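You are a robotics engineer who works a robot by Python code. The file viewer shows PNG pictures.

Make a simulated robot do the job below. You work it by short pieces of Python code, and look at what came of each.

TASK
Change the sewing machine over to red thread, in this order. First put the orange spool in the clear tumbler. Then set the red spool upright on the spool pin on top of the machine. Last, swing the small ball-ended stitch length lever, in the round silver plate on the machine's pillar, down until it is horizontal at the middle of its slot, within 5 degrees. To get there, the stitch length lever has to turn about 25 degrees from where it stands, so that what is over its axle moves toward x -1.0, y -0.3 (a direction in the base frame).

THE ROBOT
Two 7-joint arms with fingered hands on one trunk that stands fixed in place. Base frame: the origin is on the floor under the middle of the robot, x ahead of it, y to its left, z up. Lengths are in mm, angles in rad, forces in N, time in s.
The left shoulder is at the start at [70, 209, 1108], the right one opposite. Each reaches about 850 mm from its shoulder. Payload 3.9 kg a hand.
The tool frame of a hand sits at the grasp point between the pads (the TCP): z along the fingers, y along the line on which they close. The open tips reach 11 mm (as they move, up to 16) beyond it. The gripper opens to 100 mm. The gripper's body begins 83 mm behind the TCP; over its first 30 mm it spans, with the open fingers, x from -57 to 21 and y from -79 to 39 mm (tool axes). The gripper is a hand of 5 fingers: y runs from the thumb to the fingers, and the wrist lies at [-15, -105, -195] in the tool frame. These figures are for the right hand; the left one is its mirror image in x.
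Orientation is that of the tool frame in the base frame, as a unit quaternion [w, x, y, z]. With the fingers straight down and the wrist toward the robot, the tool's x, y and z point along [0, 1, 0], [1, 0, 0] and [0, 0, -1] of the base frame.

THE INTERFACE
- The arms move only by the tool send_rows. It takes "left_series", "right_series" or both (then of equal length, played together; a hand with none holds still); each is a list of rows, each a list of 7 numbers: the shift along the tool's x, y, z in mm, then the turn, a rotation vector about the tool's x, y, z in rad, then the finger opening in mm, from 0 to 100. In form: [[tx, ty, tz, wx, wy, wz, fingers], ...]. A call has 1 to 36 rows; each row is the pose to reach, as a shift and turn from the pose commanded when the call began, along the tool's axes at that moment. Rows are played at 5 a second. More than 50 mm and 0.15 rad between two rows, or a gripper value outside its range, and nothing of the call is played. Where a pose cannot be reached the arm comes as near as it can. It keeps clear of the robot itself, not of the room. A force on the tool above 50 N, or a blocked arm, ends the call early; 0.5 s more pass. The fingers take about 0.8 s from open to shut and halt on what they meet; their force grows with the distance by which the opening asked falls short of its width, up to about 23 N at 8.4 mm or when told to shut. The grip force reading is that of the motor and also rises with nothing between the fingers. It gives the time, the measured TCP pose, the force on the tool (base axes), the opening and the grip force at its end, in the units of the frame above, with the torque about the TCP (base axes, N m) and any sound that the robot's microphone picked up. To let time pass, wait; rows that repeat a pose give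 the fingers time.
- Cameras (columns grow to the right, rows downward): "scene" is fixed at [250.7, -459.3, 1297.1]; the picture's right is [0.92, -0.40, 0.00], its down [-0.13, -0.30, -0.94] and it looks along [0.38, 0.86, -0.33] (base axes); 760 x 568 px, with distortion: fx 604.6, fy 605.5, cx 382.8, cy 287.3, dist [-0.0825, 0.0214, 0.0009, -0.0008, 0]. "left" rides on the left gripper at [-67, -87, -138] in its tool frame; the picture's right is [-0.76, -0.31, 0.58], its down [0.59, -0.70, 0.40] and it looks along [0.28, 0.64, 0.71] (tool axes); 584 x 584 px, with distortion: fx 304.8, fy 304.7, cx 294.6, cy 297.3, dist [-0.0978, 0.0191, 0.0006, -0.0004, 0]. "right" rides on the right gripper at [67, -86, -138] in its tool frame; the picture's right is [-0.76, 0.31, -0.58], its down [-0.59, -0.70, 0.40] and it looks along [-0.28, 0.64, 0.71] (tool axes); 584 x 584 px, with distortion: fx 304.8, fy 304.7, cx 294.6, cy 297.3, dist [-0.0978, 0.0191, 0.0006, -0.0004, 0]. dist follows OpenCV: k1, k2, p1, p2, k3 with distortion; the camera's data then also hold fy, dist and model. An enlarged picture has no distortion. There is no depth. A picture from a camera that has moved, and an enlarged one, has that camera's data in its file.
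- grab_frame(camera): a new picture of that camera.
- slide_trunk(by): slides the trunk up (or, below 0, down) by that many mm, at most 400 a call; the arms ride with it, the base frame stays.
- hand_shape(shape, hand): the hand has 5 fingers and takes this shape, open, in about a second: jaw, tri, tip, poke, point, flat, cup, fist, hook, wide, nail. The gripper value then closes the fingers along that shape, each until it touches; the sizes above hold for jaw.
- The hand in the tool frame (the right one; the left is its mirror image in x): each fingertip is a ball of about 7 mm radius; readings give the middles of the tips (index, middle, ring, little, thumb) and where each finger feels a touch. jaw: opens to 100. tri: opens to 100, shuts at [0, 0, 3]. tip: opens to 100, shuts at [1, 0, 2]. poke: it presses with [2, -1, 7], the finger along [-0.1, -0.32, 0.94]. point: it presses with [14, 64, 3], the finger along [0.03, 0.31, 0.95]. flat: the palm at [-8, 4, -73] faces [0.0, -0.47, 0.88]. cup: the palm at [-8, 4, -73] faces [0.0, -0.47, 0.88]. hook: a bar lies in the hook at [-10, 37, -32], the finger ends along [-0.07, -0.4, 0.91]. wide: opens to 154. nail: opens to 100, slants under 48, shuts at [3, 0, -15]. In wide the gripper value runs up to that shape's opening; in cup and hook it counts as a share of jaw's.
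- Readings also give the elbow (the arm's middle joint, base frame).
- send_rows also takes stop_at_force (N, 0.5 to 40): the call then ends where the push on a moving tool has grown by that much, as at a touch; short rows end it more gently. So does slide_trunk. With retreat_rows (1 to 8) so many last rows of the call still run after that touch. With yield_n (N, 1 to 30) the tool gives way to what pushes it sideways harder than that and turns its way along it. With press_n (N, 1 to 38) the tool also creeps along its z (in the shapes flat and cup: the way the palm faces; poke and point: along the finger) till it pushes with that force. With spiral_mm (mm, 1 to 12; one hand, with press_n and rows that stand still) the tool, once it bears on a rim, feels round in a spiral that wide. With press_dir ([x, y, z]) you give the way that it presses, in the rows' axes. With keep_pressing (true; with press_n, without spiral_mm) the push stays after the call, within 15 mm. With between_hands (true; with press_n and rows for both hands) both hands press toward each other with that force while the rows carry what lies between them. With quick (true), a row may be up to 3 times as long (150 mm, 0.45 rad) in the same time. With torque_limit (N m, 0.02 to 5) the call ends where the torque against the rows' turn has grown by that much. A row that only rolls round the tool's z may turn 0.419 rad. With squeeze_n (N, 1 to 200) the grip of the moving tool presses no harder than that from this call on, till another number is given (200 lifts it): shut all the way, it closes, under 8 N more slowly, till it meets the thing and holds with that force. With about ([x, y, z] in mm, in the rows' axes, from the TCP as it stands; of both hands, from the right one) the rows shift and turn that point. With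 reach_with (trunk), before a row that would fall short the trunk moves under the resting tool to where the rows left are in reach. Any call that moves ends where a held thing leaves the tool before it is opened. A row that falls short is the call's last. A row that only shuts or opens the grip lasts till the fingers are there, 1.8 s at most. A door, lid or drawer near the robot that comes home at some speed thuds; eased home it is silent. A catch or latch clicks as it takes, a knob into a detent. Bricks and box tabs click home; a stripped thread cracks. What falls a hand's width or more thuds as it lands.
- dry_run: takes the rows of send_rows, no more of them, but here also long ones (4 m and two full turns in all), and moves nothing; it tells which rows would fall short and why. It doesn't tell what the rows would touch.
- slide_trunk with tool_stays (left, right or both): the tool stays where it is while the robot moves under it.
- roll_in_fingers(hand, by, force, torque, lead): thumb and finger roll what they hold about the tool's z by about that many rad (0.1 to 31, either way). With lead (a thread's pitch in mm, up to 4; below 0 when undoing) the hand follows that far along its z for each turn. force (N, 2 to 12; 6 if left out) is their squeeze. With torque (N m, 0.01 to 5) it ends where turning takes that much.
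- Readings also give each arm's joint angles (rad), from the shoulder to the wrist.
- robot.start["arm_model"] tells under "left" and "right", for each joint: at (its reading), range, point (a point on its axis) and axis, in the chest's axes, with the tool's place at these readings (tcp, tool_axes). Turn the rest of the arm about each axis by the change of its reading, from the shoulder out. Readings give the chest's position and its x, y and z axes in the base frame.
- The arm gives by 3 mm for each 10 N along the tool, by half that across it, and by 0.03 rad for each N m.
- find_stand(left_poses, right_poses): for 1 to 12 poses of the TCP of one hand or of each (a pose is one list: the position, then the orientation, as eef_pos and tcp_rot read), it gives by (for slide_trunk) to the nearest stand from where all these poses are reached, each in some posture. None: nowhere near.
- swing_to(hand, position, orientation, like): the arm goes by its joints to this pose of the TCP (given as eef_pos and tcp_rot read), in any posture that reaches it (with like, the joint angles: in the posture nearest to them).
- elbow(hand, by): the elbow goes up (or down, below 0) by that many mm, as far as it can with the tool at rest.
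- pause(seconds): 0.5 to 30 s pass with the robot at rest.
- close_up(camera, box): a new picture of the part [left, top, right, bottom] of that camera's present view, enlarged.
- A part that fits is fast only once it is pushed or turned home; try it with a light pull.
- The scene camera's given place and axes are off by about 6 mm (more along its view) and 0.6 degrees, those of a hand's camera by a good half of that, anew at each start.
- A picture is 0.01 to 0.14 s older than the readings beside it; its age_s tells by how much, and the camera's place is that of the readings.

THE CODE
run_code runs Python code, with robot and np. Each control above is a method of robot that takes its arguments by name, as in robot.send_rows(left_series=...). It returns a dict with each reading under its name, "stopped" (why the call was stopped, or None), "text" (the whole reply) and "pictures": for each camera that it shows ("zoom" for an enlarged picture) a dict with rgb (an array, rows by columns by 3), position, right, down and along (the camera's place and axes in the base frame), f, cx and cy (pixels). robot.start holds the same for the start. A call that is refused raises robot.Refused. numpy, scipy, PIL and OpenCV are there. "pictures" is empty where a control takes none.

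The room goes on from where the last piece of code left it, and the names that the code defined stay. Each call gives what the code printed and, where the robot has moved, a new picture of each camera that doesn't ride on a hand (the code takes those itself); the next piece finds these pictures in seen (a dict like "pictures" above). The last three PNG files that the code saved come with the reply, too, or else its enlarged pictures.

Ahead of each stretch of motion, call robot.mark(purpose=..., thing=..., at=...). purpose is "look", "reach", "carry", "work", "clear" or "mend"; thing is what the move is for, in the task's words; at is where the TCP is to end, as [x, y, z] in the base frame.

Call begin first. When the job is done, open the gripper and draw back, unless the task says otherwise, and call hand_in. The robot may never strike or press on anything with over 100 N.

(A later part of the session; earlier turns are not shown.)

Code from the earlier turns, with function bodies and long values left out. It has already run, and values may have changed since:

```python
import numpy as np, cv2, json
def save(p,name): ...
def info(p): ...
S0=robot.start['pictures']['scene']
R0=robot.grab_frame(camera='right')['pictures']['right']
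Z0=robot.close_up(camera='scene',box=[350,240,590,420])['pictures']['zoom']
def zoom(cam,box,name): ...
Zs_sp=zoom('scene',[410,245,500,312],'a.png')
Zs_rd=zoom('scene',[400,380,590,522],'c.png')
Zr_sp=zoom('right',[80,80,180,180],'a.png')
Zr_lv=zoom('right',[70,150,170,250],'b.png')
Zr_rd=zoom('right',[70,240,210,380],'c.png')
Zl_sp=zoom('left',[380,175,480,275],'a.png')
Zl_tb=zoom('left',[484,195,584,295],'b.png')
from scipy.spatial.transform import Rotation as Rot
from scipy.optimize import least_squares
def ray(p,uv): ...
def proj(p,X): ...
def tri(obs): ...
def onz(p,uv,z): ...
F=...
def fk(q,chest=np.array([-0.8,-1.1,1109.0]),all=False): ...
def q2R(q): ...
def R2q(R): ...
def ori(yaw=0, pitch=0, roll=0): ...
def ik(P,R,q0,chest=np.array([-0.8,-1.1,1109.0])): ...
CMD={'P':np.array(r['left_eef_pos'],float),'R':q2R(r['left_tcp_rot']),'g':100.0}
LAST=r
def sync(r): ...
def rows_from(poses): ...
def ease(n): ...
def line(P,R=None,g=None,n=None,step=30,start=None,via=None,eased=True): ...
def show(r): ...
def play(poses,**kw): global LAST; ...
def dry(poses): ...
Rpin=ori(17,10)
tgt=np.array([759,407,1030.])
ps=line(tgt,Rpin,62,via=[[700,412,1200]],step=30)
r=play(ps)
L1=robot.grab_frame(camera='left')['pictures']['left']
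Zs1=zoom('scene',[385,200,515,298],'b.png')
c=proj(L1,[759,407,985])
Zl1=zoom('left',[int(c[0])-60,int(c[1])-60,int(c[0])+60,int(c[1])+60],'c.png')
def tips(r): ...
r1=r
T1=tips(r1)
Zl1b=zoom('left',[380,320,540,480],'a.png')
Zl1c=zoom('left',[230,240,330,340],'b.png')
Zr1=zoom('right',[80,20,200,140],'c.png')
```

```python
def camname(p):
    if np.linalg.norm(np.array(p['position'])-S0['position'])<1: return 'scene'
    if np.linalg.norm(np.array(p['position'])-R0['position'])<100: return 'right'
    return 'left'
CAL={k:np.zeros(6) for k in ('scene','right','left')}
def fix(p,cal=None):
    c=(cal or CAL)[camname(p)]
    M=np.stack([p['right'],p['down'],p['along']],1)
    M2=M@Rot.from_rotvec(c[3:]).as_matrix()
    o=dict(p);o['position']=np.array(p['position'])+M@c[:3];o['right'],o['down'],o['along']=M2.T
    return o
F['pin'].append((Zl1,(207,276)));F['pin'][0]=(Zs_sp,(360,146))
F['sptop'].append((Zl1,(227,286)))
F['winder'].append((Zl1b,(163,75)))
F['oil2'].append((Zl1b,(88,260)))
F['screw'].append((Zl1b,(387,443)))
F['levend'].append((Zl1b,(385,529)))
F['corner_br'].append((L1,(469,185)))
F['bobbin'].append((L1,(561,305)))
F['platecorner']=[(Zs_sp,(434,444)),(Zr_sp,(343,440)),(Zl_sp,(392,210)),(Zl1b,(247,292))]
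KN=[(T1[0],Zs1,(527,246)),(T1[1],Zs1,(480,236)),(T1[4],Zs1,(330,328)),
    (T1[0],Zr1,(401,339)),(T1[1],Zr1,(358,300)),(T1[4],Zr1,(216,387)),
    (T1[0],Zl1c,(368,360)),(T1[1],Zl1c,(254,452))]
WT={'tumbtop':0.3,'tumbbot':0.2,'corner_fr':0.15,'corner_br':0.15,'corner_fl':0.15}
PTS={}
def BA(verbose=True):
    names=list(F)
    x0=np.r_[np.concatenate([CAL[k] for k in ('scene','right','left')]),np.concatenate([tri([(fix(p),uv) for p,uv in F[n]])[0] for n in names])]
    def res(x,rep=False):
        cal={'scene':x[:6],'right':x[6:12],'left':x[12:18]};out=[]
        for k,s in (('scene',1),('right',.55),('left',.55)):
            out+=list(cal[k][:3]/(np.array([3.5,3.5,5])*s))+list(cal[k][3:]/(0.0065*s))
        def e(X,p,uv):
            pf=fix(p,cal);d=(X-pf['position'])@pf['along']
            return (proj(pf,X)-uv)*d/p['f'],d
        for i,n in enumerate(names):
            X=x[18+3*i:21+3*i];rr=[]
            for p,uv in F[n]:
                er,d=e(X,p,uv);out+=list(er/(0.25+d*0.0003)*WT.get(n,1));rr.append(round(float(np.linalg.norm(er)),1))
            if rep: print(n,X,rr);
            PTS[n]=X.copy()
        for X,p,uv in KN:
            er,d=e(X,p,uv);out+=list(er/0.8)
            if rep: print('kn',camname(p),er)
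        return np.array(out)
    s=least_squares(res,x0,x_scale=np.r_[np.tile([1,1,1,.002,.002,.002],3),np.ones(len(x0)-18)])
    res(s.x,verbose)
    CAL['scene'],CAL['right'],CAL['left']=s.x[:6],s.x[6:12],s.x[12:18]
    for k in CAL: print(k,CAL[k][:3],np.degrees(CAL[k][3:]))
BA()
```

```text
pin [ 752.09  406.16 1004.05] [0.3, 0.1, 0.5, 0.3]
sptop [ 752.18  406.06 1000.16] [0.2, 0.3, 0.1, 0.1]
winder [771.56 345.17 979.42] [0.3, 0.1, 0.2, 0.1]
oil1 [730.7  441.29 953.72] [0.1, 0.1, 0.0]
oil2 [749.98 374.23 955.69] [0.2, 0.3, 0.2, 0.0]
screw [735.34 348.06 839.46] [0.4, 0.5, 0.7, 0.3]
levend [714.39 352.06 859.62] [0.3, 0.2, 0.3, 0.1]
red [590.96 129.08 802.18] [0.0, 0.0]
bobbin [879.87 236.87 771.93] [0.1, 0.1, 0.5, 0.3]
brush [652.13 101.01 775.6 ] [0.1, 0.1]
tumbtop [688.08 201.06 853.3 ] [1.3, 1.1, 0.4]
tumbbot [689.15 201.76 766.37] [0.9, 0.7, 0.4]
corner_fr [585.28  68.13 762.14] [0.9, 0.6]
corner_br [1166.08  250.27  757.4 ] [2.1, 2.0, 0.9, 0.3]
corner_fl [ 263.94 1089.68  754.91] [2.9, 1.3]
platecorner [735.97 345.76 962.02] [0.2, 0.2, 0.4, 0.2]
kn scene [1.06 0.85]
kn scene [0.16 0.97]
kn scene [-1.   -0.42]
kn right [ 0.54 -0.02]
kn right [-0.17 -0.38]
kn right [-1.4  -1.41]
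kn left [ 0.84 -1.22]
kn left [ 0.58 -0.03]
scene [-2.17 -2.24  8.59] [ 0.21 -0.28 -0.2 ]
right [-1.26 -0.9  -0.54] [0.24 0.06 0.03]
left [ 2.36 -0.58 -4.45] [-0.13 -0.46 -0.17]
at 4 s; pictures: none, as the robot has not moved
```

```python
G=np.array([750.3,405.3,993.0])
robot.mark(purpose='reach',thing='orange spool',at=G.tolist())
r=play(line(G,Rpin,46,via=[[750.3,405.3,1018]],n=5))
r2=r
Zs2=zoom('scene',[405,225,505,300],'a.png')
Zr2=zoom('right',[85,55,185,155],'b.png')
c=proj(fix(robot.grab_frame(camera='left')['pictures']['left']),[752,406,990]);print(c)
Zl2=zoom('left',[int(c[0])-70,int(c[1])-70,int(c[0])+70,int(c[1])+70],'c.png')
T2=tips(r2)
for p in (Zs2,Zr2,Zl2): print(proj(fix(p),T2[[0,1,4]]),proj(fix(p),PTS['pin']))
```

```text
t 5.9 stopped None
 pos [750.9, 404.1, 991.9] rot [0.051, 0.592, 0.802, 0.069] F [0.2, -0.6, -0.6] T [0.0, 0.01, 0.01]
 open 45.0 grip 0.1 tips [[-9.2, 29.6, 3.6], [9.5, 27.1, 3.2], [22.9, -16.9, -41.8], [32.8, -16.2, -50.5], [-0.3, -26.6, 1.9]]
 q [1.85, 0.838, 1.25, 1.031, -1.531, -1.002, 0.895] elbow [276.4, 405.2, 1159.0] chest [0.9, -0.8, 1109.8]
  left joints allow a turn about the tool's z of [0.873, -1.047]
[297.25 353.1 ]
[[478.64 312.6 ]
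 [410.22 296.7 ]
 [278.03 385.01]] [360.75 280.03]
[[372.81 331.87]
 [316.   285.08]
 [202.02 369.92]] [280.36 289.89]
[[294.38 105.6 ]
 [209.19 183.26]
 [367.55 456.78]] [228.39 245.96]
at 6 s; pictures: scene, a.png, b.png, c.png
```

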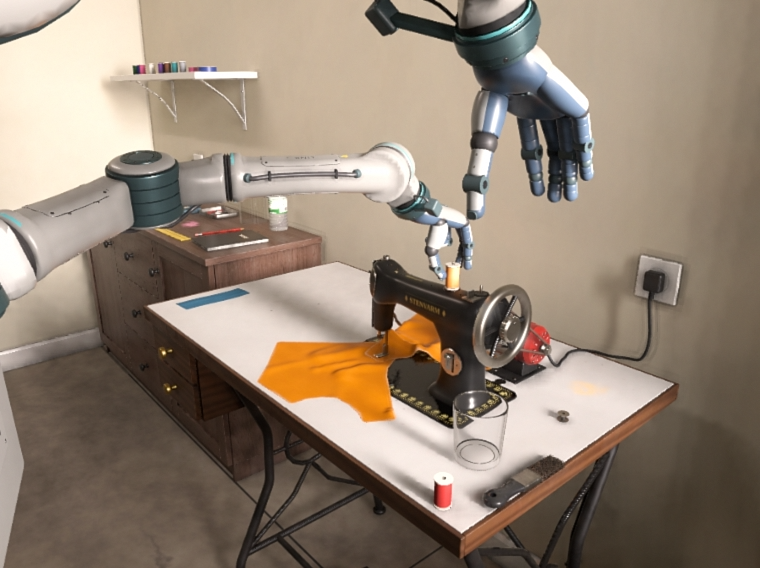

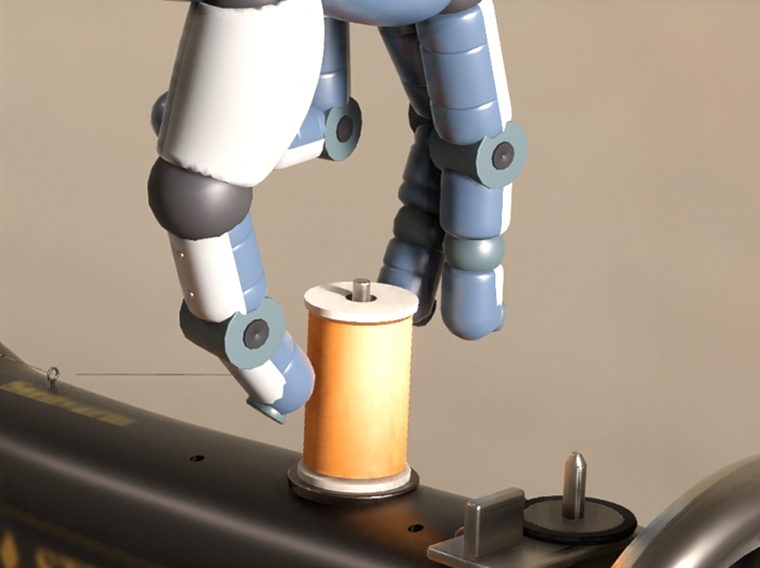

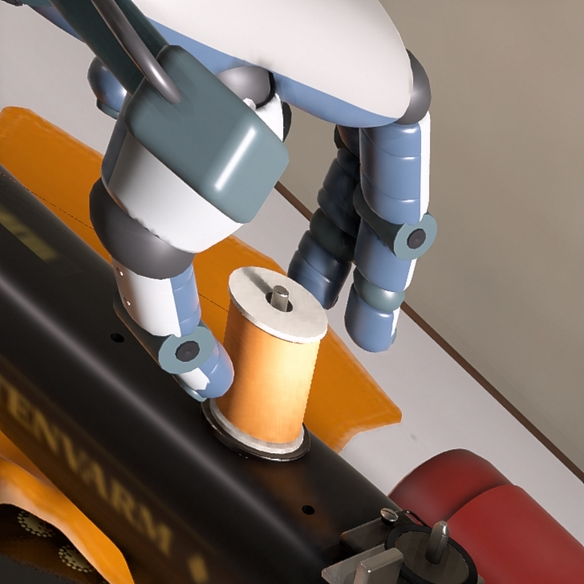

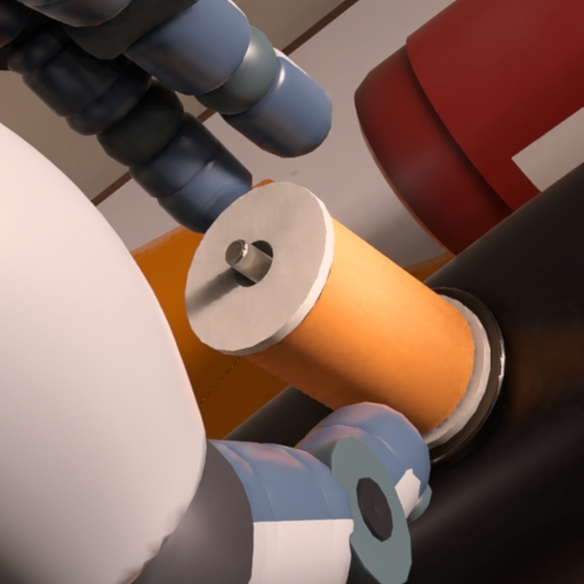

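```python
r=play([(CMD['P'],CMD['R'],0)],squeeze_n=9)
r3=r
Zs3=zoom('scene',[405,225,505,300],'a.png')
Zr3=zoom('right',[85,55,185,155],'b.png')
Zl3=zoom('left',[227,283,367,423],'c.png')
```

```text
t 7.4 stopped None
 pos [751.2, 404.1, 992.1] rot [0.051, 0.592, 0.802, 0.069] F [0.9, -0.4, 0.3] T [0.01, 0.03, -0.01]
 open 18.4 grip 6.0 tips [[-9.0, 15.6, 3.8], [8.5, 16.2, 3.9], [23.0, -16.7, -42.9], [33.1, -15.9, -50.8], [-1.4, -17.4, 3.0]]
 q [1.85, 0.838, 1.25, 1.031, -1.531, -1.004, 0.895] elbow [276.4, 405.2, 1159.0] chest [1.1, -0.8, 1109.8]
  left_mean force [0.54, -0.05, 0.16]
  left_touch [[-5.6, 11.2, 0.9], [7.0, 10.9, 2.5], None, None, [1.1, -12.1, 3.8]]
  right_mean force [-0.24, 0.17, 0.08]
  left joints allow a turn about the tool's z of [0.873, -1.047]
at 7 s; pictures: scene, a.png, b.png, c.png
```

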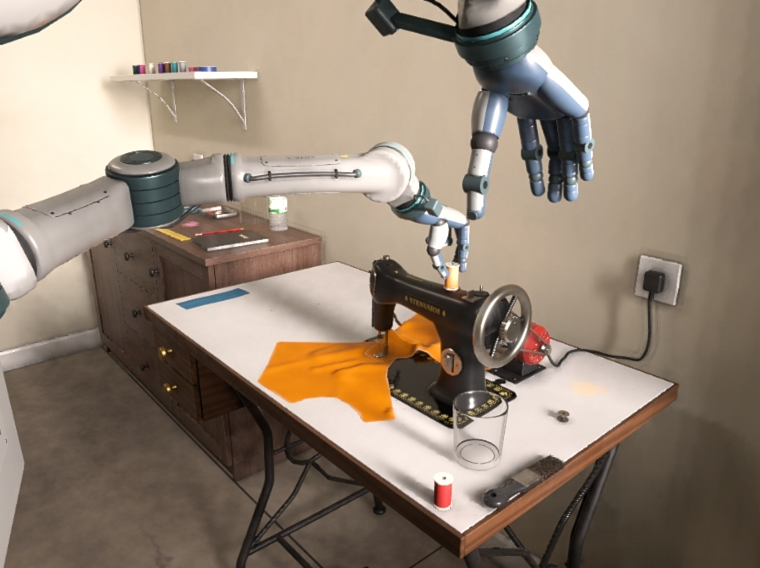

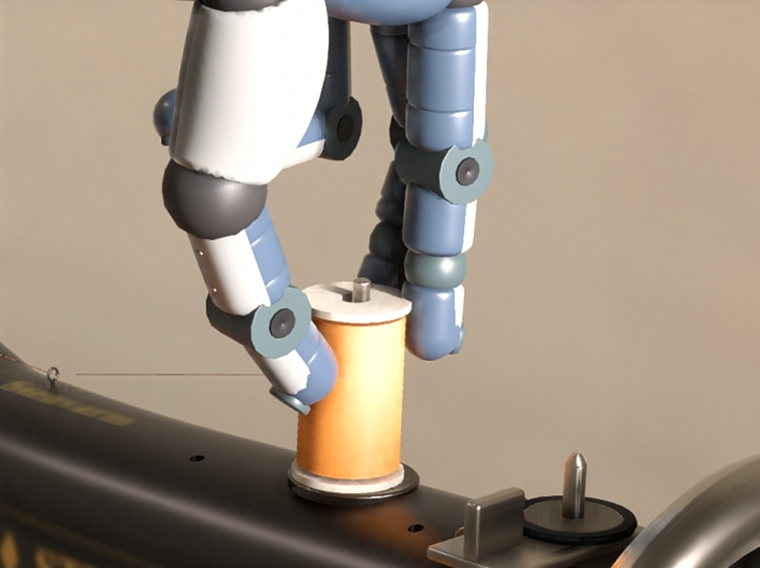

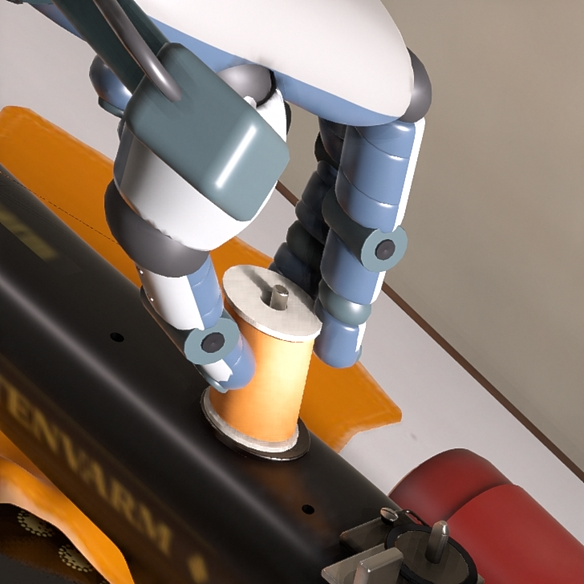

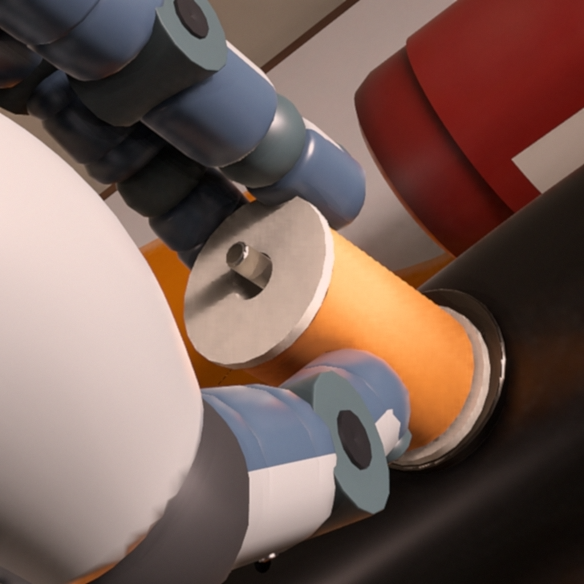

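```python
P3=np.array(r3['left_eef_pos']);R3=q2R(r3['left_tcp_rot'])
def totool(X,P=None,R=None): 
    return (R3 if R is None else R).T@(np.array(X)-(P3 if P is None else P))
for n,o in {'thumbIP':[(Zs3,(282,322)),(Zr3,(211,341)),(Zl3,(353,439))],
 'thumbMCP':[(Zs3,(214,196)),(Zr3,(153,222))],
 'indexPIP':[(Zs3,(467,172)),(Zr3,(384,249)),(Zl3,(190,15))],
 'indexDIP':[(Zs3,(436,270)),(Zr3,(347,303)),(Zl3,(252,140))],
 'sptop':[(Zs3,(355,297)),(Zr3,(273,300)),(Zl3,(250,276))]}.items():
    X,e=tri([(fix(p),uv) for p,uv in o]);print(n,totool(X),e,X)
def ontoolx(p,uv,x):
    o,d=ray(fix(p),uv);o=totool(o);d=R3.T@d;return o+d*(x-o[0])/d[0]
for x in (14,17,20): print('ringPIP',ontoolx(Zs3,(345,127),x))
# tumbler rim
for p,pts in ((Zs_rd,[(210,92),(427,105),(300,41),(345,149),(250,131),(390,62)]),(Zr_rd,[(213,130),(419,165),(300,66),(335,236),(245,205),(385,95)]),(Zl_tb,[(244,270),(573,235),(430,149),(380,358),(290,200),(520,320)])):
    X=np.array([onz(fix(p),uv,853.3) for uv in pts])
    s=least_squares(lambda c:np.hypot(X[:,0]-c[0],X[:,1]-c[1])-c[2],[688,201,40]);print(s.x,s.fun)
Zh=zoom('scene',[385,170,505,300],'a.png')
```

```text
thumbIP [ -8.7  -32.38 -17.77] [0.3, 0.6, 0.4] [ 720.37  385.5  1004.08]
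thumbMCP [  3.1  -37.87 -46.73] [0.3, 0.3] [ 706.99  393.72 1031.67]
indexPIP [-16.81  20.34 -35.58] [0.3, 0.5, 0.8] [ 769.49  392.15 1030.64]
indexDIP [ -7.54  18.03 -10.45] [0.3, 0.8, 0.8] [ 768.69  401.61 1005.48]
sptop [ 1.67  0.65 -8.48] [0.3, 0.5, 0.7] [ 749.94  405.46 1000.57]
ringPIP [ 14.    14.87 -42.07]
ringPIP [ 17.    17.85 -40.39]
ringPIP [ 20.    20.84 -38.72]
[689.38 201.36  39.67] [ 0.24  0.47  0.13 -0.08 -0.26 -0.5 ]
[689.9  201.34  40.12] [-0.37 -0.51  0.07  0.23  0.19  0.39]
[689.45 202.03  39.22] [ 0.79 -0.11  0.8   0.09 -1.3  -0.27]
at 7 s; pictures: a.png
```

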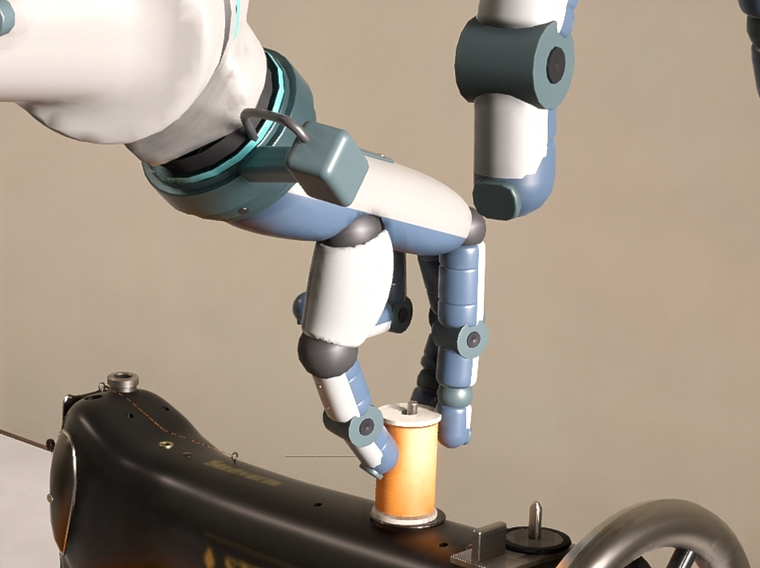

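```python
P2=np.array(r2['left_eef_pos'])
for n,o in {'thumbIP':[(Zs2,(256,333)),(Zr2,(186,350)),(Zl2,(374,508))],
 'thumbMCP':[(Zs2,(200,197)),(Zr2,(141,227))],
 'indexPIP':[(Zs2,(502,155)),(Zr2,(415,237))],
 'indexDIP':[(Zs2,(476,252)),(Zr2,(380,291)),(Zl2,(228,70))],
 'midDIP':[(Zs2,(420,228)),(Zr2,(332,241)),(Zl2,(140,130))]}.items():
    X,e=tri([(fix(p),uv) for p,uv in o]);print(n,totool(X,P2),e)
def hand_spheres(a):
    # a: 0 closed on spool, 1 opened for release
    S=[]
    def cap(p,q,r0,r1):
        for t in np.linspace(0,1,8): S.append(np.r_[np.array(p)*(1-t)+np.array(q)*t,r0*(1-t)+r1*t])
    tt=[0,-17.4-4.3*a,3];ip=[1,-32.4-3*a,-17.8];mc=[3,-38-1.5*a,-46.7]
    cap(tt,ip,7.5,8.5);cap(ip,mc,8.5,9);S.append(np.r_[mc,12]);cap([ip[0]-7,ip[1],ip[2]],[ip[0]+7,ip[1],ip[2]],8.5,8.5)
    for x in (-9,9):
        cap([x,16+4.3*a,4],[x,18+4*a,-10.5],7.5,7.5);cap([x,18+4*a,-10.5],[x,21+3*a,-35.6],7.5,9)
    cap([23,-17,-42],[26,20,-39],8,9);cap([33,-16,-50],[43,15,-46],8,9)
    return np.array(S)
TC=np.array([689.5,201.5]);ZR=853.3
def clear_t(P,R):
    m=1e9
    for a in (0,1):
        S=hand_spheres(a);X=P+S[:,:3]@R.T
        rad=np.hypot(*(X[:,:2]-TC).T);dr=np.maximum(np.abs(rad-38.5)-1.5,0);dz=np.maximum(X[:,2]-ZR,0)
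        m=min(m,(np.hypot(dr,dz)-S[:,3]).min())
    return m
sp_bot_t=totool([750,405.5,956.3])
for yaw in (0,):
  for pitch in (10,5,0,-5):
    R=ori(yaw,pitch);best=None
    for off in np.arange(0,10,1.):
        for z in np.arange(860,810,-1.):
            P=np.r_[TC+off*np.array([np.cos(np.radians(yaw)),np.sin(np.radians(yaw))]),z]
            if clear_t(P,R)<2.2: break
            if best is None or z<best[2]: best=P
    print(yaw,pitch,best,'spool bottom',best+R@sp_bot_t)
up=CMD['P']+[1,0.3,62]
for yaw,pitch in ((0,0),(10,0),(-10,0),(0,5),(10,5)):
    a=line(up,n=6);b=line([695,202,845],ori(yaw,pitch),start=a[-1],via=[[740,330,1090],[695,202,1050]]);print(yaw,pitch,len(b));dry(a+b)
```

```text
thumbIP [ -8.81 -40.6  -18.62] [0.6, 0.6, 0.6]
thumbMCP [  1.36 -43.11 -49.05] [0.2, 0.2]
indexPIP [-16.38  33.37 -35.45] [0.1, 0.1]
indexDIP [ -7.79  31.69 -10.13] [0.3, 0.7, 0.6]
midDIP [  8.43  30.61 -12.78] [0.3, 0.6, 0.6]
0 10 [694.5 201.5 853. ] spool bottom [693.87 203.2  817.2 ]
0 5 [694.5 201.5 849. ] spool bottom [690.75 203.2  813.39]
0 0 [693.5 201.5 846. ] spool bottom [686.66 203.2  810.85]
0 -5 [691.5 201.5 845. ] spool bottom [681.62 203.2  810.58]
0 0 12
every row is in reach
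left fingertips at the last pose, as now bent (base frame): [[710.0, 192.0, 840.0], [711.0, 210.0, 840.0], [677.0, 224.0, 887.0], [679.0, 234.0, 895.0], [677.0, 200.0, 841.0]]
10 0 12
every row is in reach
left fingertips at the last pose, as now bent (base frame): [[711.0, 195.0, 840.0], [709.0, 213.0, 840.0], [673.0, 221.0, 887.0], [673.0, 231.0, 895.0], [677.0, 197.0, 841.0]]
-10 0 12
every row is in reach
left fingertips at the last pose, as now bent (base frame): [[708.0, 190.0, 840.0], [712.0, 207.0, 840.0], [681.0, 227.0, 887.0], [685.0, 237.0, 895.0], [677.0, 204.0, 841.0]]
0 5 12
every row is in reach
left fingertips at the last pose, as now bent (base frame): [[710.0, 192.0, 842.0], [711.0, 210.0, 842.0], [673.0, 224.0, 886.0], [674.0, 234.0, 894.0], [677.0, 200.0, 840.0]]
10 5 12
every row is in reach
left fingertips at the last pose, as now bent (base frame): [[711.0, 195.0, 842.0], [709.0, 213.0, 842.0], [669.0, 220.0, 886.0], [669.0, 230.0, 894.0], [677.0, 197.0, 840.0]]
at 7 s; pictures: scene
```

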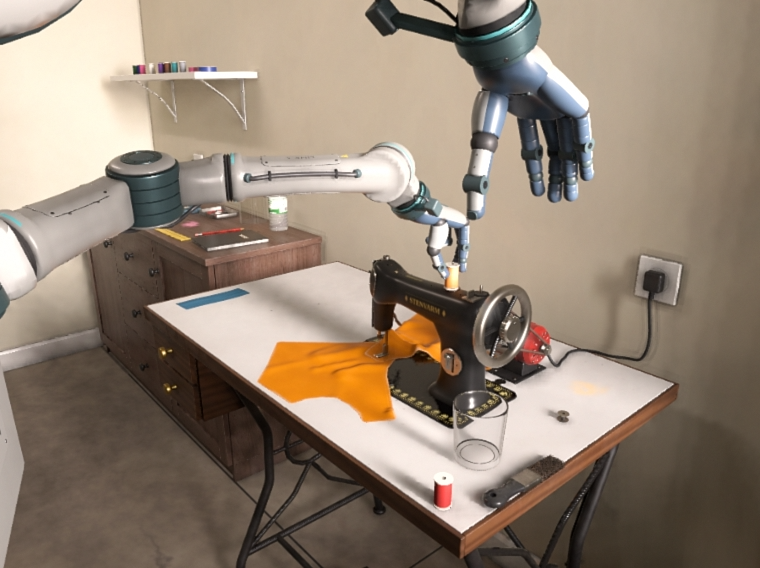

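```python
u=PTS['oil2']-PTS['oil1'];u[2]=0;u/=np.linalg.norm(u);print(u,np.degrees(np.arctan2(u[0],-u[1])))
nrm=np.array([u[1],-u[0],0]);print(nrm)   # face normal toward robot
obsW=[(Z0,uv) for uv in [(510,153),(450,387),(403,290),(556,230),(440,193),(525,337)]]+[(Zr_lv,uv) for uv in [(468,370),(500,295),(560,215),(510,405)]]+[(L1,uv) for uv in [(468,266),(520,295),(565,350)]]
def fW(c):
    out=[]
    for p,uv in obsW:
        o,d=ray(fix(p),uv);th=np.linspace(0,2*np.pi,1440);X=c[:3]+c[3]*(np.outer(np.cos(th),nrm)+np.outer(np.sin(th),[0,0,1]))
        out.append(np.linalg.norm(np.cross(X-o,d),axis=1).min())
    return np.array(out)
s=least_squares(fW,[780,305,915,58],diff_step=1e-4);WH=s.x;print(WH,s.fun)
print('tumbler to wheel plane',(np.r_[TC,0]-WH[:3])@u,'along normal',(np.r_[TC,0]-WH[:3])@nrm)
th=np.linspace(0,2*np.pi,120);WPTS=WH[:3]+WH[3]*(np.outer(np.cos(th),nrm)+np.outer(np.sin(th),[0,0,1]))
def wheel_clear(P,R):
    X=(WPTS-P)@R
    lo_=np.array([-24,-68,-127]);hi_=np.array([58,45,-30])
    d1=np.linalg.norm(np.maximum(np.maximum(lo_-X,X-hi_),0),axis=1).min()-8
    lo_=np.array([-20,-45,-30]);hi_=np.array([20,30,38])
    d2=np.linalg.norm(np.maximum(np.maximum(lo_-X,X-hi_),0),axis=1).min()-8
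    return round(min(d1,d2),1)
for yaw in (0,10):
    a=line(up,n=6);b=line([694,202,880],ori(yaw,3),start=a[-1],via=[[735,330,1075],[690,195,1060]]);print([wheel_clear(p,R) for p,R,g in b],wheel_clear(np.array([694,202,847]),ori(yaw,3)))
```

```text
[ 0.28 -0.96  0.  ] 16.039217791856217
[-0.96 -0.28  0.  ]
[786.09 292.7  923.49  61.57] [1.14 0.8  0.28 2.07 1.91 0.12 2.29 1.81 0.87 1.57 0.14 0.76 1.56]
tumbler to wheel plane 60.960647855306945 along normal 118.03139223400414
[np.float64(84.9), np.float64(70.5), np.float64(52.8), np.float64(35.7), np.float64(27.0), np.float64(16.8), np.float64(19.0), np.float64(29.9), np.float64(11.4), np.float64(7.3), np.float64(7.6), np.float64(7.7)] 7.7
[np.float64(84.8), np.float64(70.5), np.float64(53.2), np.float64(36.2), np.float64(26.9), np.float64(17.6), np.float64(16.8), np.float64(27.2), np.float64(13.6), np.float64(3.2), np.float64(1.3), np.float64(1.2)] 1.7
at 7 s; pictures: none, as the robot has not moved
```

```python
Rt=ori(-15,3)
offdir=np.array([np.cos(np.radians(-15)),np.sin(np.radians(-15))])
Pt=np.r_[TC+4.5*offdir,848.]
print(clear_t(Pt,Rt),wheel_clear(Pt,Rt))
P0=CMD['P'].copy()
a=[(P0+[min(1,dz/10),0.2,dz],CMD['R'],0) for dz in (4,12,22,33,45,58)]
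b=line(Pt+[0,0,42],Rt,start=a[-1],via=[P0+[0,0,110],[690,260,1110],[685,190,1040]],step=27)
print([float(wheel_clear(p,R)) for p,R,g in b]);print(np.array([p for p,R,g in b]))
d=dry(a+b+[(Pt,Rt,0)])
if d['text'].startswith('every row'):
    robot.mark(purpose='carry',thing='orange spool',at=(Pt+[0,0,42]).tolist())
    r=play(a+b);r4=r
    Zs4=zoom('scene',[410,330,570,480],'a.png')
    Zr4=zoom('right',[70,190,210,330],'b.png')
    L4=robot.grab_frame(camera='left')['pictures']['left'];save(L4,'c.png')
```

```text
2.30534720596809 15.3
[94.9, 91.6, 82.9, 71.3, 60.9, 54.2, 42.6, 36.6, 40.0, 35.0, 23.8, 18.8, 16.3, 15.3]
[[ 749.78  402.3  1062.85]
 [ 744.51  389.52 1075.2 ]
 [ 736.41  368.62 1083.26]
 [ 726.88  342.47 1086.02]
 [ 716.93  313.2  1082.83]
 [ 707.56  283.05 1072.79]
 [ 699.77  254.8  1055.27]
 [ 694.42  231.53 1030.88]
 [ 691.65  215.2  1002.2 ]
 [ 690.89  205.57  972.65]
 [ 691.29  200.96  945.03]
 [ 692.19  199.51  921.2 ]
 [ 693.14  199.68  902.49]
 [ 693.85  200.34  890.  ]]
every row is in reach
left fingertips at the last pose, as now bent (base frame): [[706.0, 187.0, 844.0], [711.0, 204.0, 844.0], [680.0, 227.0, 889.0], [684.0, 236.0, 897.0], [676.0, 203.0, 843.0]]
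t 11.8 stopped None
 pos [694.0, 201.7, 887.0] rot [0.019, 0.793, 0.609, 0.015] F [-0.3, 0.7, -0.1] T [0.02, 0.01, 0.0]
 open 18.5 grip 9.1 tips [[-9.4, 13.8, 2.5], [7.9, 15.0, 4.3], [23.2, -19.7, -53.9], [32.7, -17.4, -63.3], [-1.4, -17.4, 3.0]]
 q [1.726, 0.803, 1.258, 1.395, -1.487, -0.862, 0.672] elbow [286.8, 395.9, 1132.0] chest [0.6, 0.9, 1108.7]
  left_touch [[-6.2, 9.6, 2.5], [7.4, 11.6, 3.3], None, None, [0.2, -13.0, 2.9]]
  left joints allow a turn about the tool's z of [1.222, -1.92]
at 12 s; pictures: scene, a.png, b.png, c.png
```

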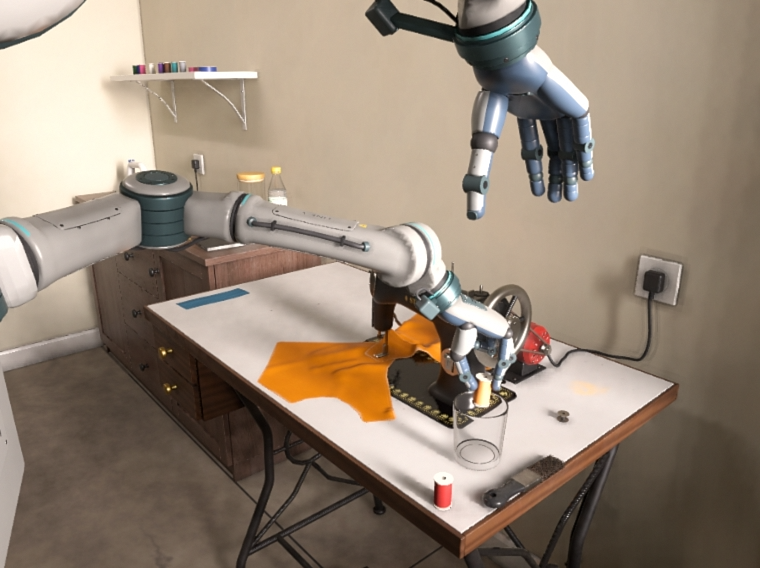

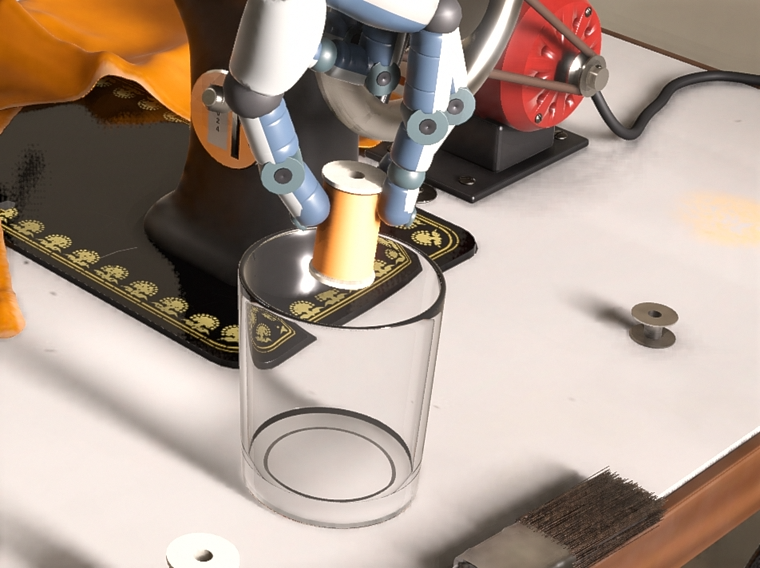

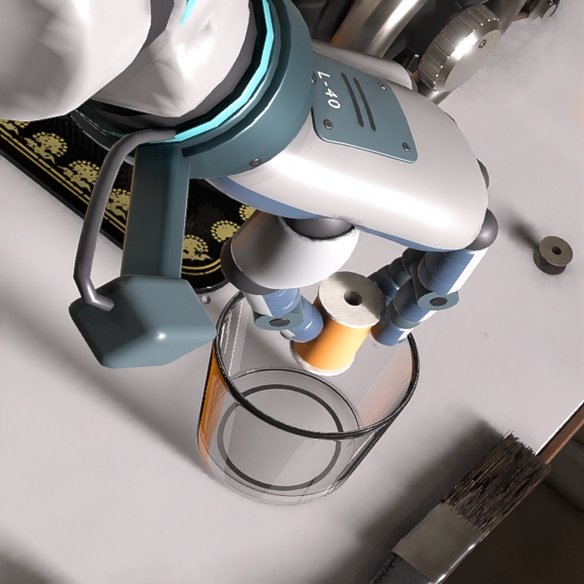

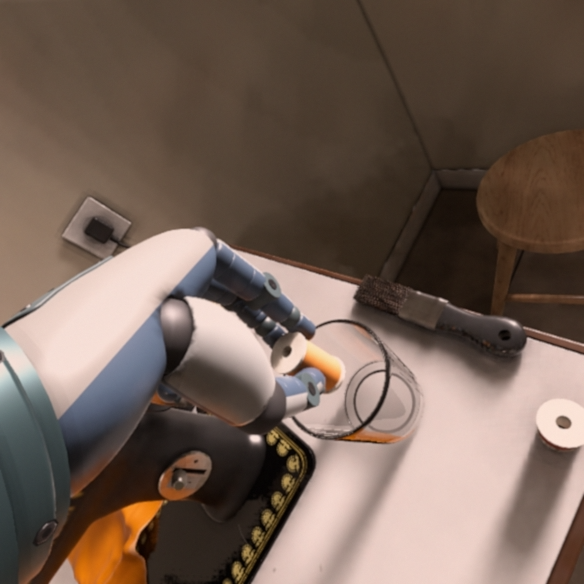

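```python
P4=np.array(r4['left_eef_pos']);R4=q2R(r4['left_tcp_rot'])
for n,o in {'thumbIP':[(Zs4,(283,176)),(Zr4,(279,322))],'indexPIP':[(Zs4,(427,127)),(Zr4,(437,300))],'sptop':[(Zs4,(357,175)),(Zr4,(353,298)),(L4,(287,351))]}.items():
    X,e=tri([(fix(p),uv) for p,uv in o]);print(n,totool(X,P4,R4),e,X)
Zl4r=zoom('left',[484,370,584,470],'a.png')
Zl4l=zoom('left',[140,425,240,525],'b.png')
Zl4t=zoom('left',[260,290,440,470],'c.png')
print(proj(fix(Zl4r),PTS['red']),proj(fix(Zl4l),[PTS['levend'],PTS['screw']]))
print(proj(fix(Zl4t),[np.r_[TC+40*np.array([np.cos(t),np.sin(t)]),ZR] for t in np.arange(8)*np.pi/4]))
```

```text
thumbIP [ -8.98 -31.24 -16.72] [0.1, 0.1] [660.75 201.27 902.18]
indexPIP [-17.69  21.52 -35.19] [0.0, 0.0] [708.55 179.48 923.18]
sptop [ 0.48  0.4  -8.14] [0.2, 0.8, 1.0] [694.13 202.16 895.15]
[428.05 309.62] [[227.72 337.91]
 [327.84 197.59]]
[[126.61 148.44]
 [ 70.43 266.05]
 [ 90.68 396.84]
 [196.   471.96]
 [335.75 418.87]
 [400.47 260.77]
 [346.3  124.81]
 [232.29  89.58]]
at 12 s; pictures: a.png, b.png, c.png
```

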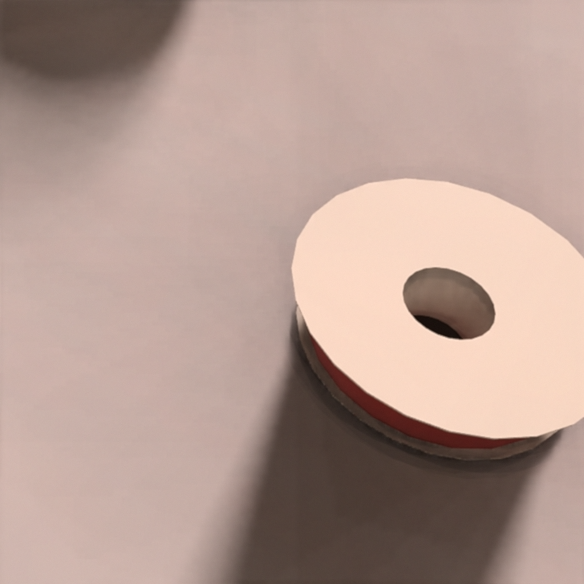

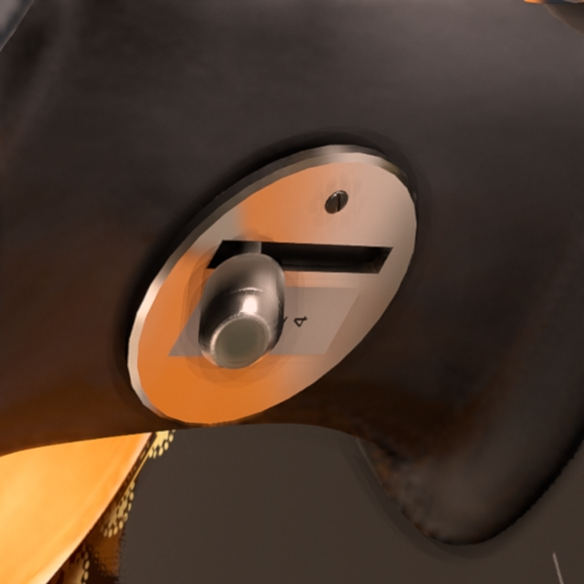

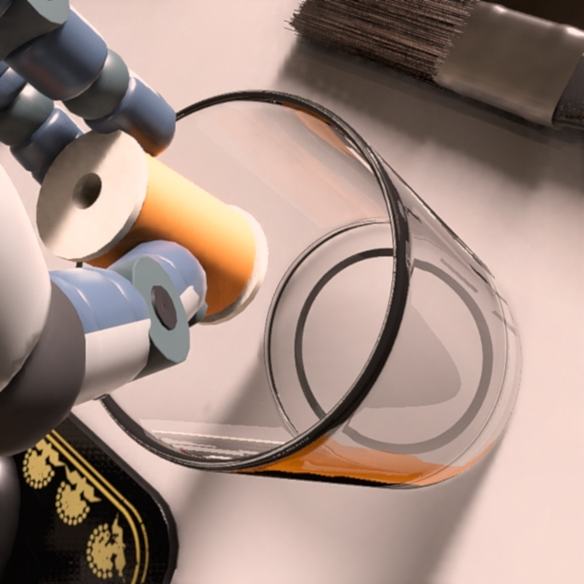

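```python
X=np.array([onz(fix(Zl4t),uv,853.3) for uv in [(250,91),(410,265),(210,470),(100,400),(350,130),(345,425)]])
s=least_squares(lambda c:np.hypot(X[:,0]-c[0],X[:,1]-c[1])-c[2],[688,201,40]);print(s.x,s.fun)
dP=np.r_[Pt[:2]-P4[:2],848.5-P4[2]];print(dP)
dP[1]=-0.7
robot.mark(purpose='carry',thing='orange spool',at=[694,200.5,848.5])
r=play(line(CMD['P']+dP,n=5),stop_at_force=3);r5=r
Zs5=zoom('scene',[410,350,570,480],'a.png')
Zr5=zoom('right',[70,200,210,340],'b.png')
Zl5t=zoom('left',[220,270,420,470],'c.png')
print(clear_t(np.array(r['left_eef_pos']),q2R(r['left_tcp_rot'])))
```

```text
[687.49 200.42  39.36] [ 0.38  0.26 -0.66  0.2  -0.72  0.53]
[ -0.15  -1.36 -38.5 ]
t 13.8 stopped None
 pos [694.1, 199.7, 851.8] rot [0.02, 0.793, 0.608, 0.017] F [-0.6, 0.3, -0.2] T [0.03, 0.0, -0.02]
 open 16.5 grip 8.8 tips [[-8.6, 13.5, 2.5], [7.9, 15.0, 4.3], [23.3, -18.7, -55.6], [32.7, -17.4, -63.3], [-0.5, -17.9, 3.2]]
 q [1.637, 0.794, 1.281, 1.375, -1.571, -0.806, 0.681] elbow [296.6, 395.2, 1116.1] chest [0.3, 0.9, 1108.7]
  left_touch [[-6.4, 8.9, 1.0], [8.1, 10.4, 3.1], None, None, [1.5, -12.7, 2.4]]
  left joints allow a turn about the tool's z of [1.047, -1.92]
2.1220274252517655
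at 14 s; pictures: scene, a.png, b.png, c.png
```

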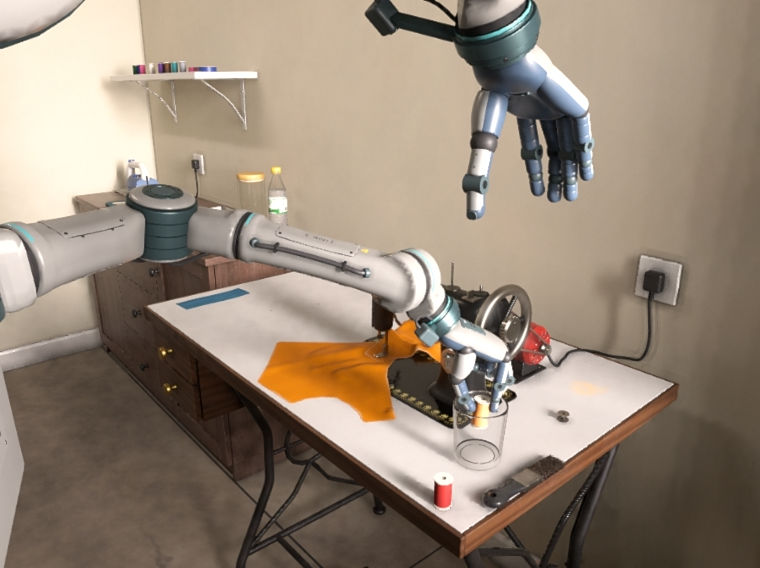

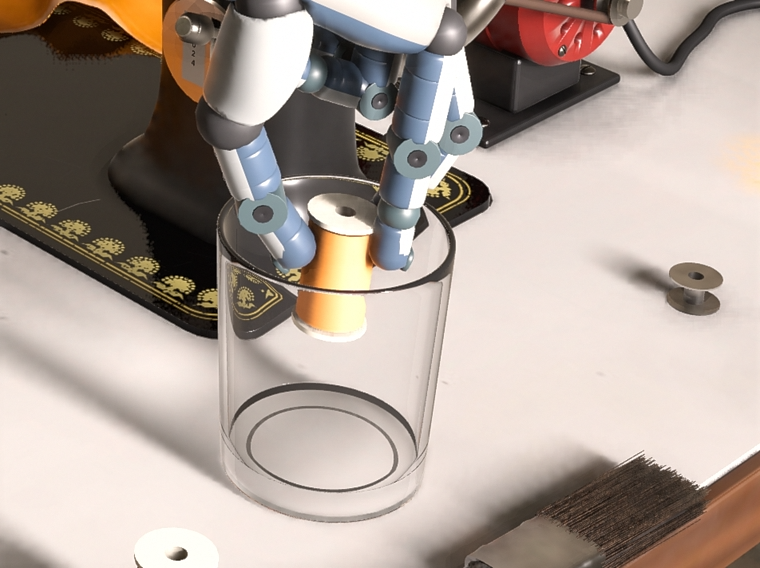

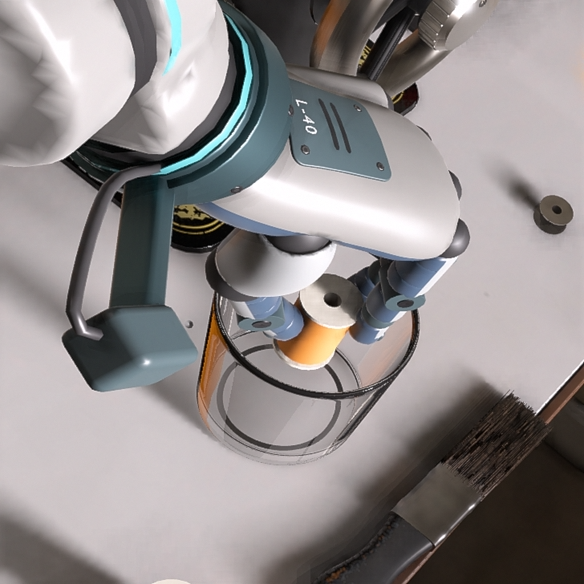

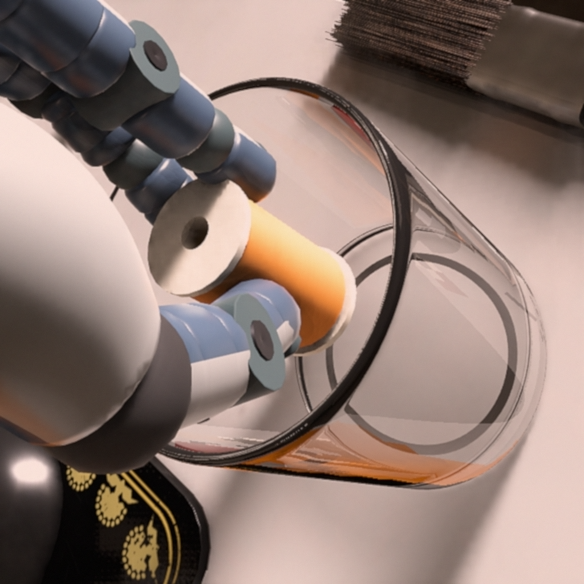

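```python
robot.mark(purpose='clear',thing='orange spool',at=[693.7,199.7,848])
Pq=CMD['P']+[0,0.5,-4]
r=play([(Pq,CMD['R'],0),(Pq,CMD['R'],28)]);r6=r
Zs6=zoom('scene',[410,350,570,480],'a.png')
Zp6=zoom('scene',[410,245,500,312],'b.png')
Zl6t=zoom('left',[220,270,420,470],'c.png')
```

```text
t 15.0 stopped None
 pos [692.9, 199.4, 847.6] rot [0.02, 0.793, 0.608, 0.017] F [-1.0, 0.0, -0.4] T [-0.01, -0.04, -0.01]
 open 27.2 grip 0.1 tips [[-8.3, 18.0, 3.6], [9.5, 20.1, 2.5], [21.9, -19.4, -55.6], [32.7, -17.4, -63.3], [-0.8, -22.9, 3.2]]
 q [1.632, 0.792, 1.278, 1.372, -1.578, -0.798, 0.682] elbow [294.6, 392.8, 1113.9] chest [0.1, 0.9, 1108.7]
  left_touch [None, [11.3, 32.1, -3.7], None, None, None]
  left joints allow a turn about the tool's z of [1.047, -1.92]
at 15 s; pictures: scene, a.png, b.png, c.png
```

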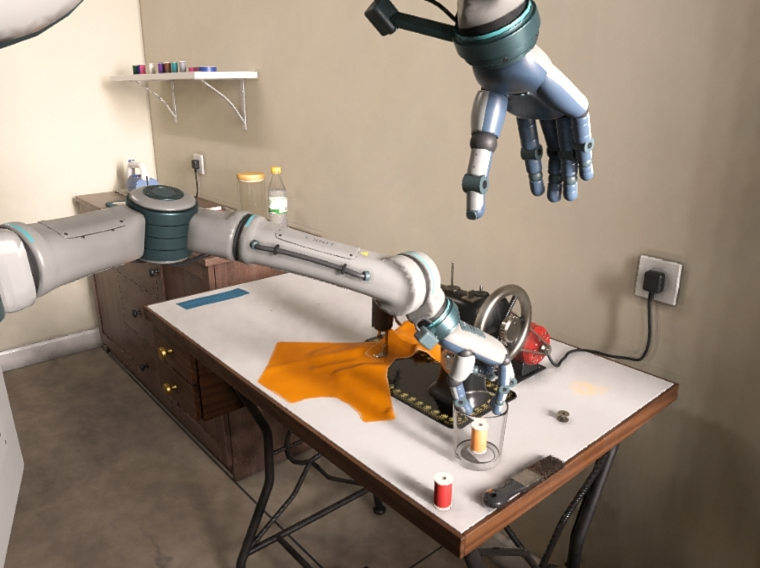

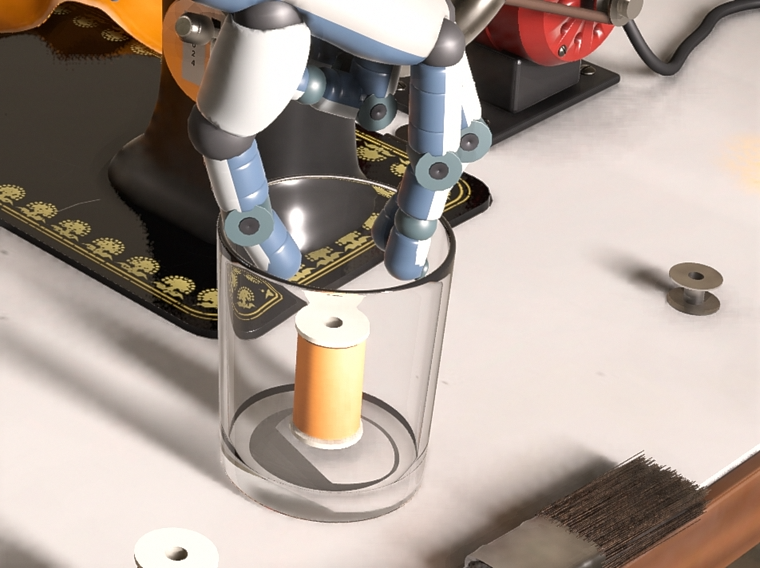

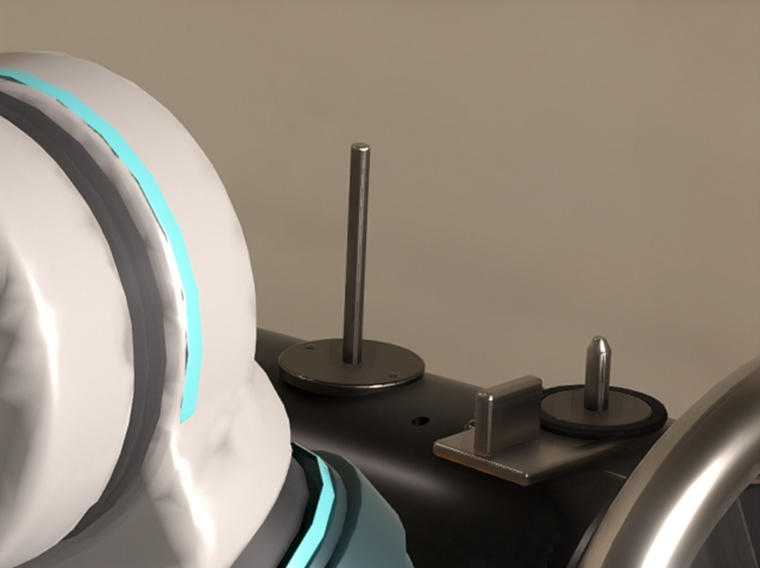

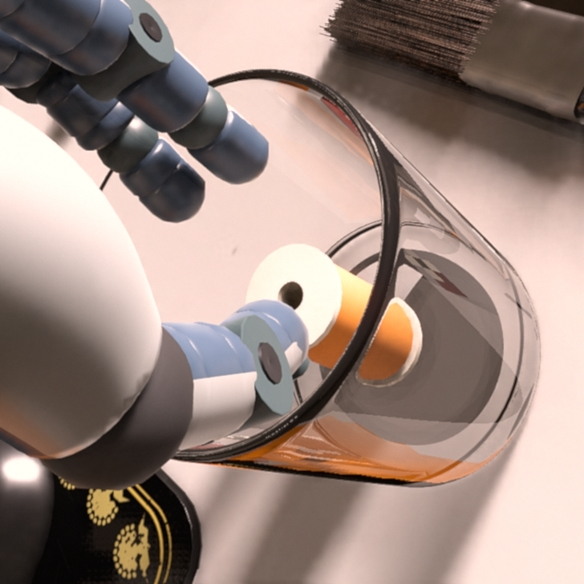

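```python
Rr=ori(-5,10)
print(onz(fix(Zl4r),(449,303),802.2),PTS['red'])
red=np.array([590.6,128.8,802.0])
Gr=red-Rr@np.array([0.3,0.4,-8.5]);print(Gr)
P0=CMD['P'].copy()
a=[(P0+[-1.5,0.2,6],CMD['R'],28),(P0+[-2,0.2,20],CMD['R'],28)]
b=line(Gr+[0,0,28],Rr,52,start=a[-1],via=[P0+[-2,0,65],[590,129,925]],n=9)
print(np.array([p for p,R,g in b]));print([round(float(clear_t(p,R)),1) for p,R,g in a+b],clear_t(Gr,Rr))
d=dry(a+b+[(Gr,Rr,50)])
if d['text'].startswith('every row'):
    robot.mark(purpose='reach',thing='red spool',at=(Gr+[0,0,28]).tolist())
    r=play(a+b);r7=r
    Zs7=zoom('scene',[380,400,530,530],'a.png')
    Zr7=zoom('right',[50,260,190,400],'b.png')
    Zl7=zoom('left',[240,290,400,450],'c.png')
    for p in (Zs7,Zr7,Zl7): print(proj(fix(p),red))
```

```text
[590.25 127.2  802.2 ] [590.96 129.08 802.18]
[591.65 128.41 793.56]
[[689.47 198.73 878.58]
 [678.98 191.32 891.69]
 [660.97 178.61 899.74]
 [639.33 163.29 899.88]
 [618.28 148.3  890.54]
 [602.6  136.96 872.53]
 [594.52 130.92 851.3 ]
 [591.91 128.79 833.07]
 [591.65 128.41 821.56]]
[4.1, 9.1, 18.4, 26.7, 35.4, 37.2, 38.3, 43.4, 49.9, 49.5, 46.1] 43.62952531936608
every row is in reach
left fingertips at the last pose, as now bent (base frame): [[609.0, 117.0, 792.0], [612.0, 135.0, 793.0], [565.0, 152.0, 844.0], [567.0, 162.0, 852.0], [569.0, 130.0, 786.0]]
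t 17.6 stopped None
 pos [590.6, 126.5, 820.8] rot [0.067, 0.737, 0.67, 0.059] F [0.7, -0.5, 0.3] T [0.0, 0.01, 0.0]
 open 51.4 grip 0.0 tips [[-8.5, 33.9, 4.0], [8.6, 33.6, 3.2], [24.1, -18.1, -41.0], [32.9, -16.5, -49.0], [-0.2, -32.5, 3.1]]
 q [1.642, 0.887, 1.161, 1.936, -2.257, -1.044, 1.702] elbow [274.0, 417.4, 1108.8] chest [0.2, -0.6, 1108.7]
  left joints allow a turn about the tool's z of [0.524, -1.047]
[327.86 337.94]
[253.27 364.63]
[269.1 277.3]
at 18 s; pictures: scene, a.png, b.png, c.png
```

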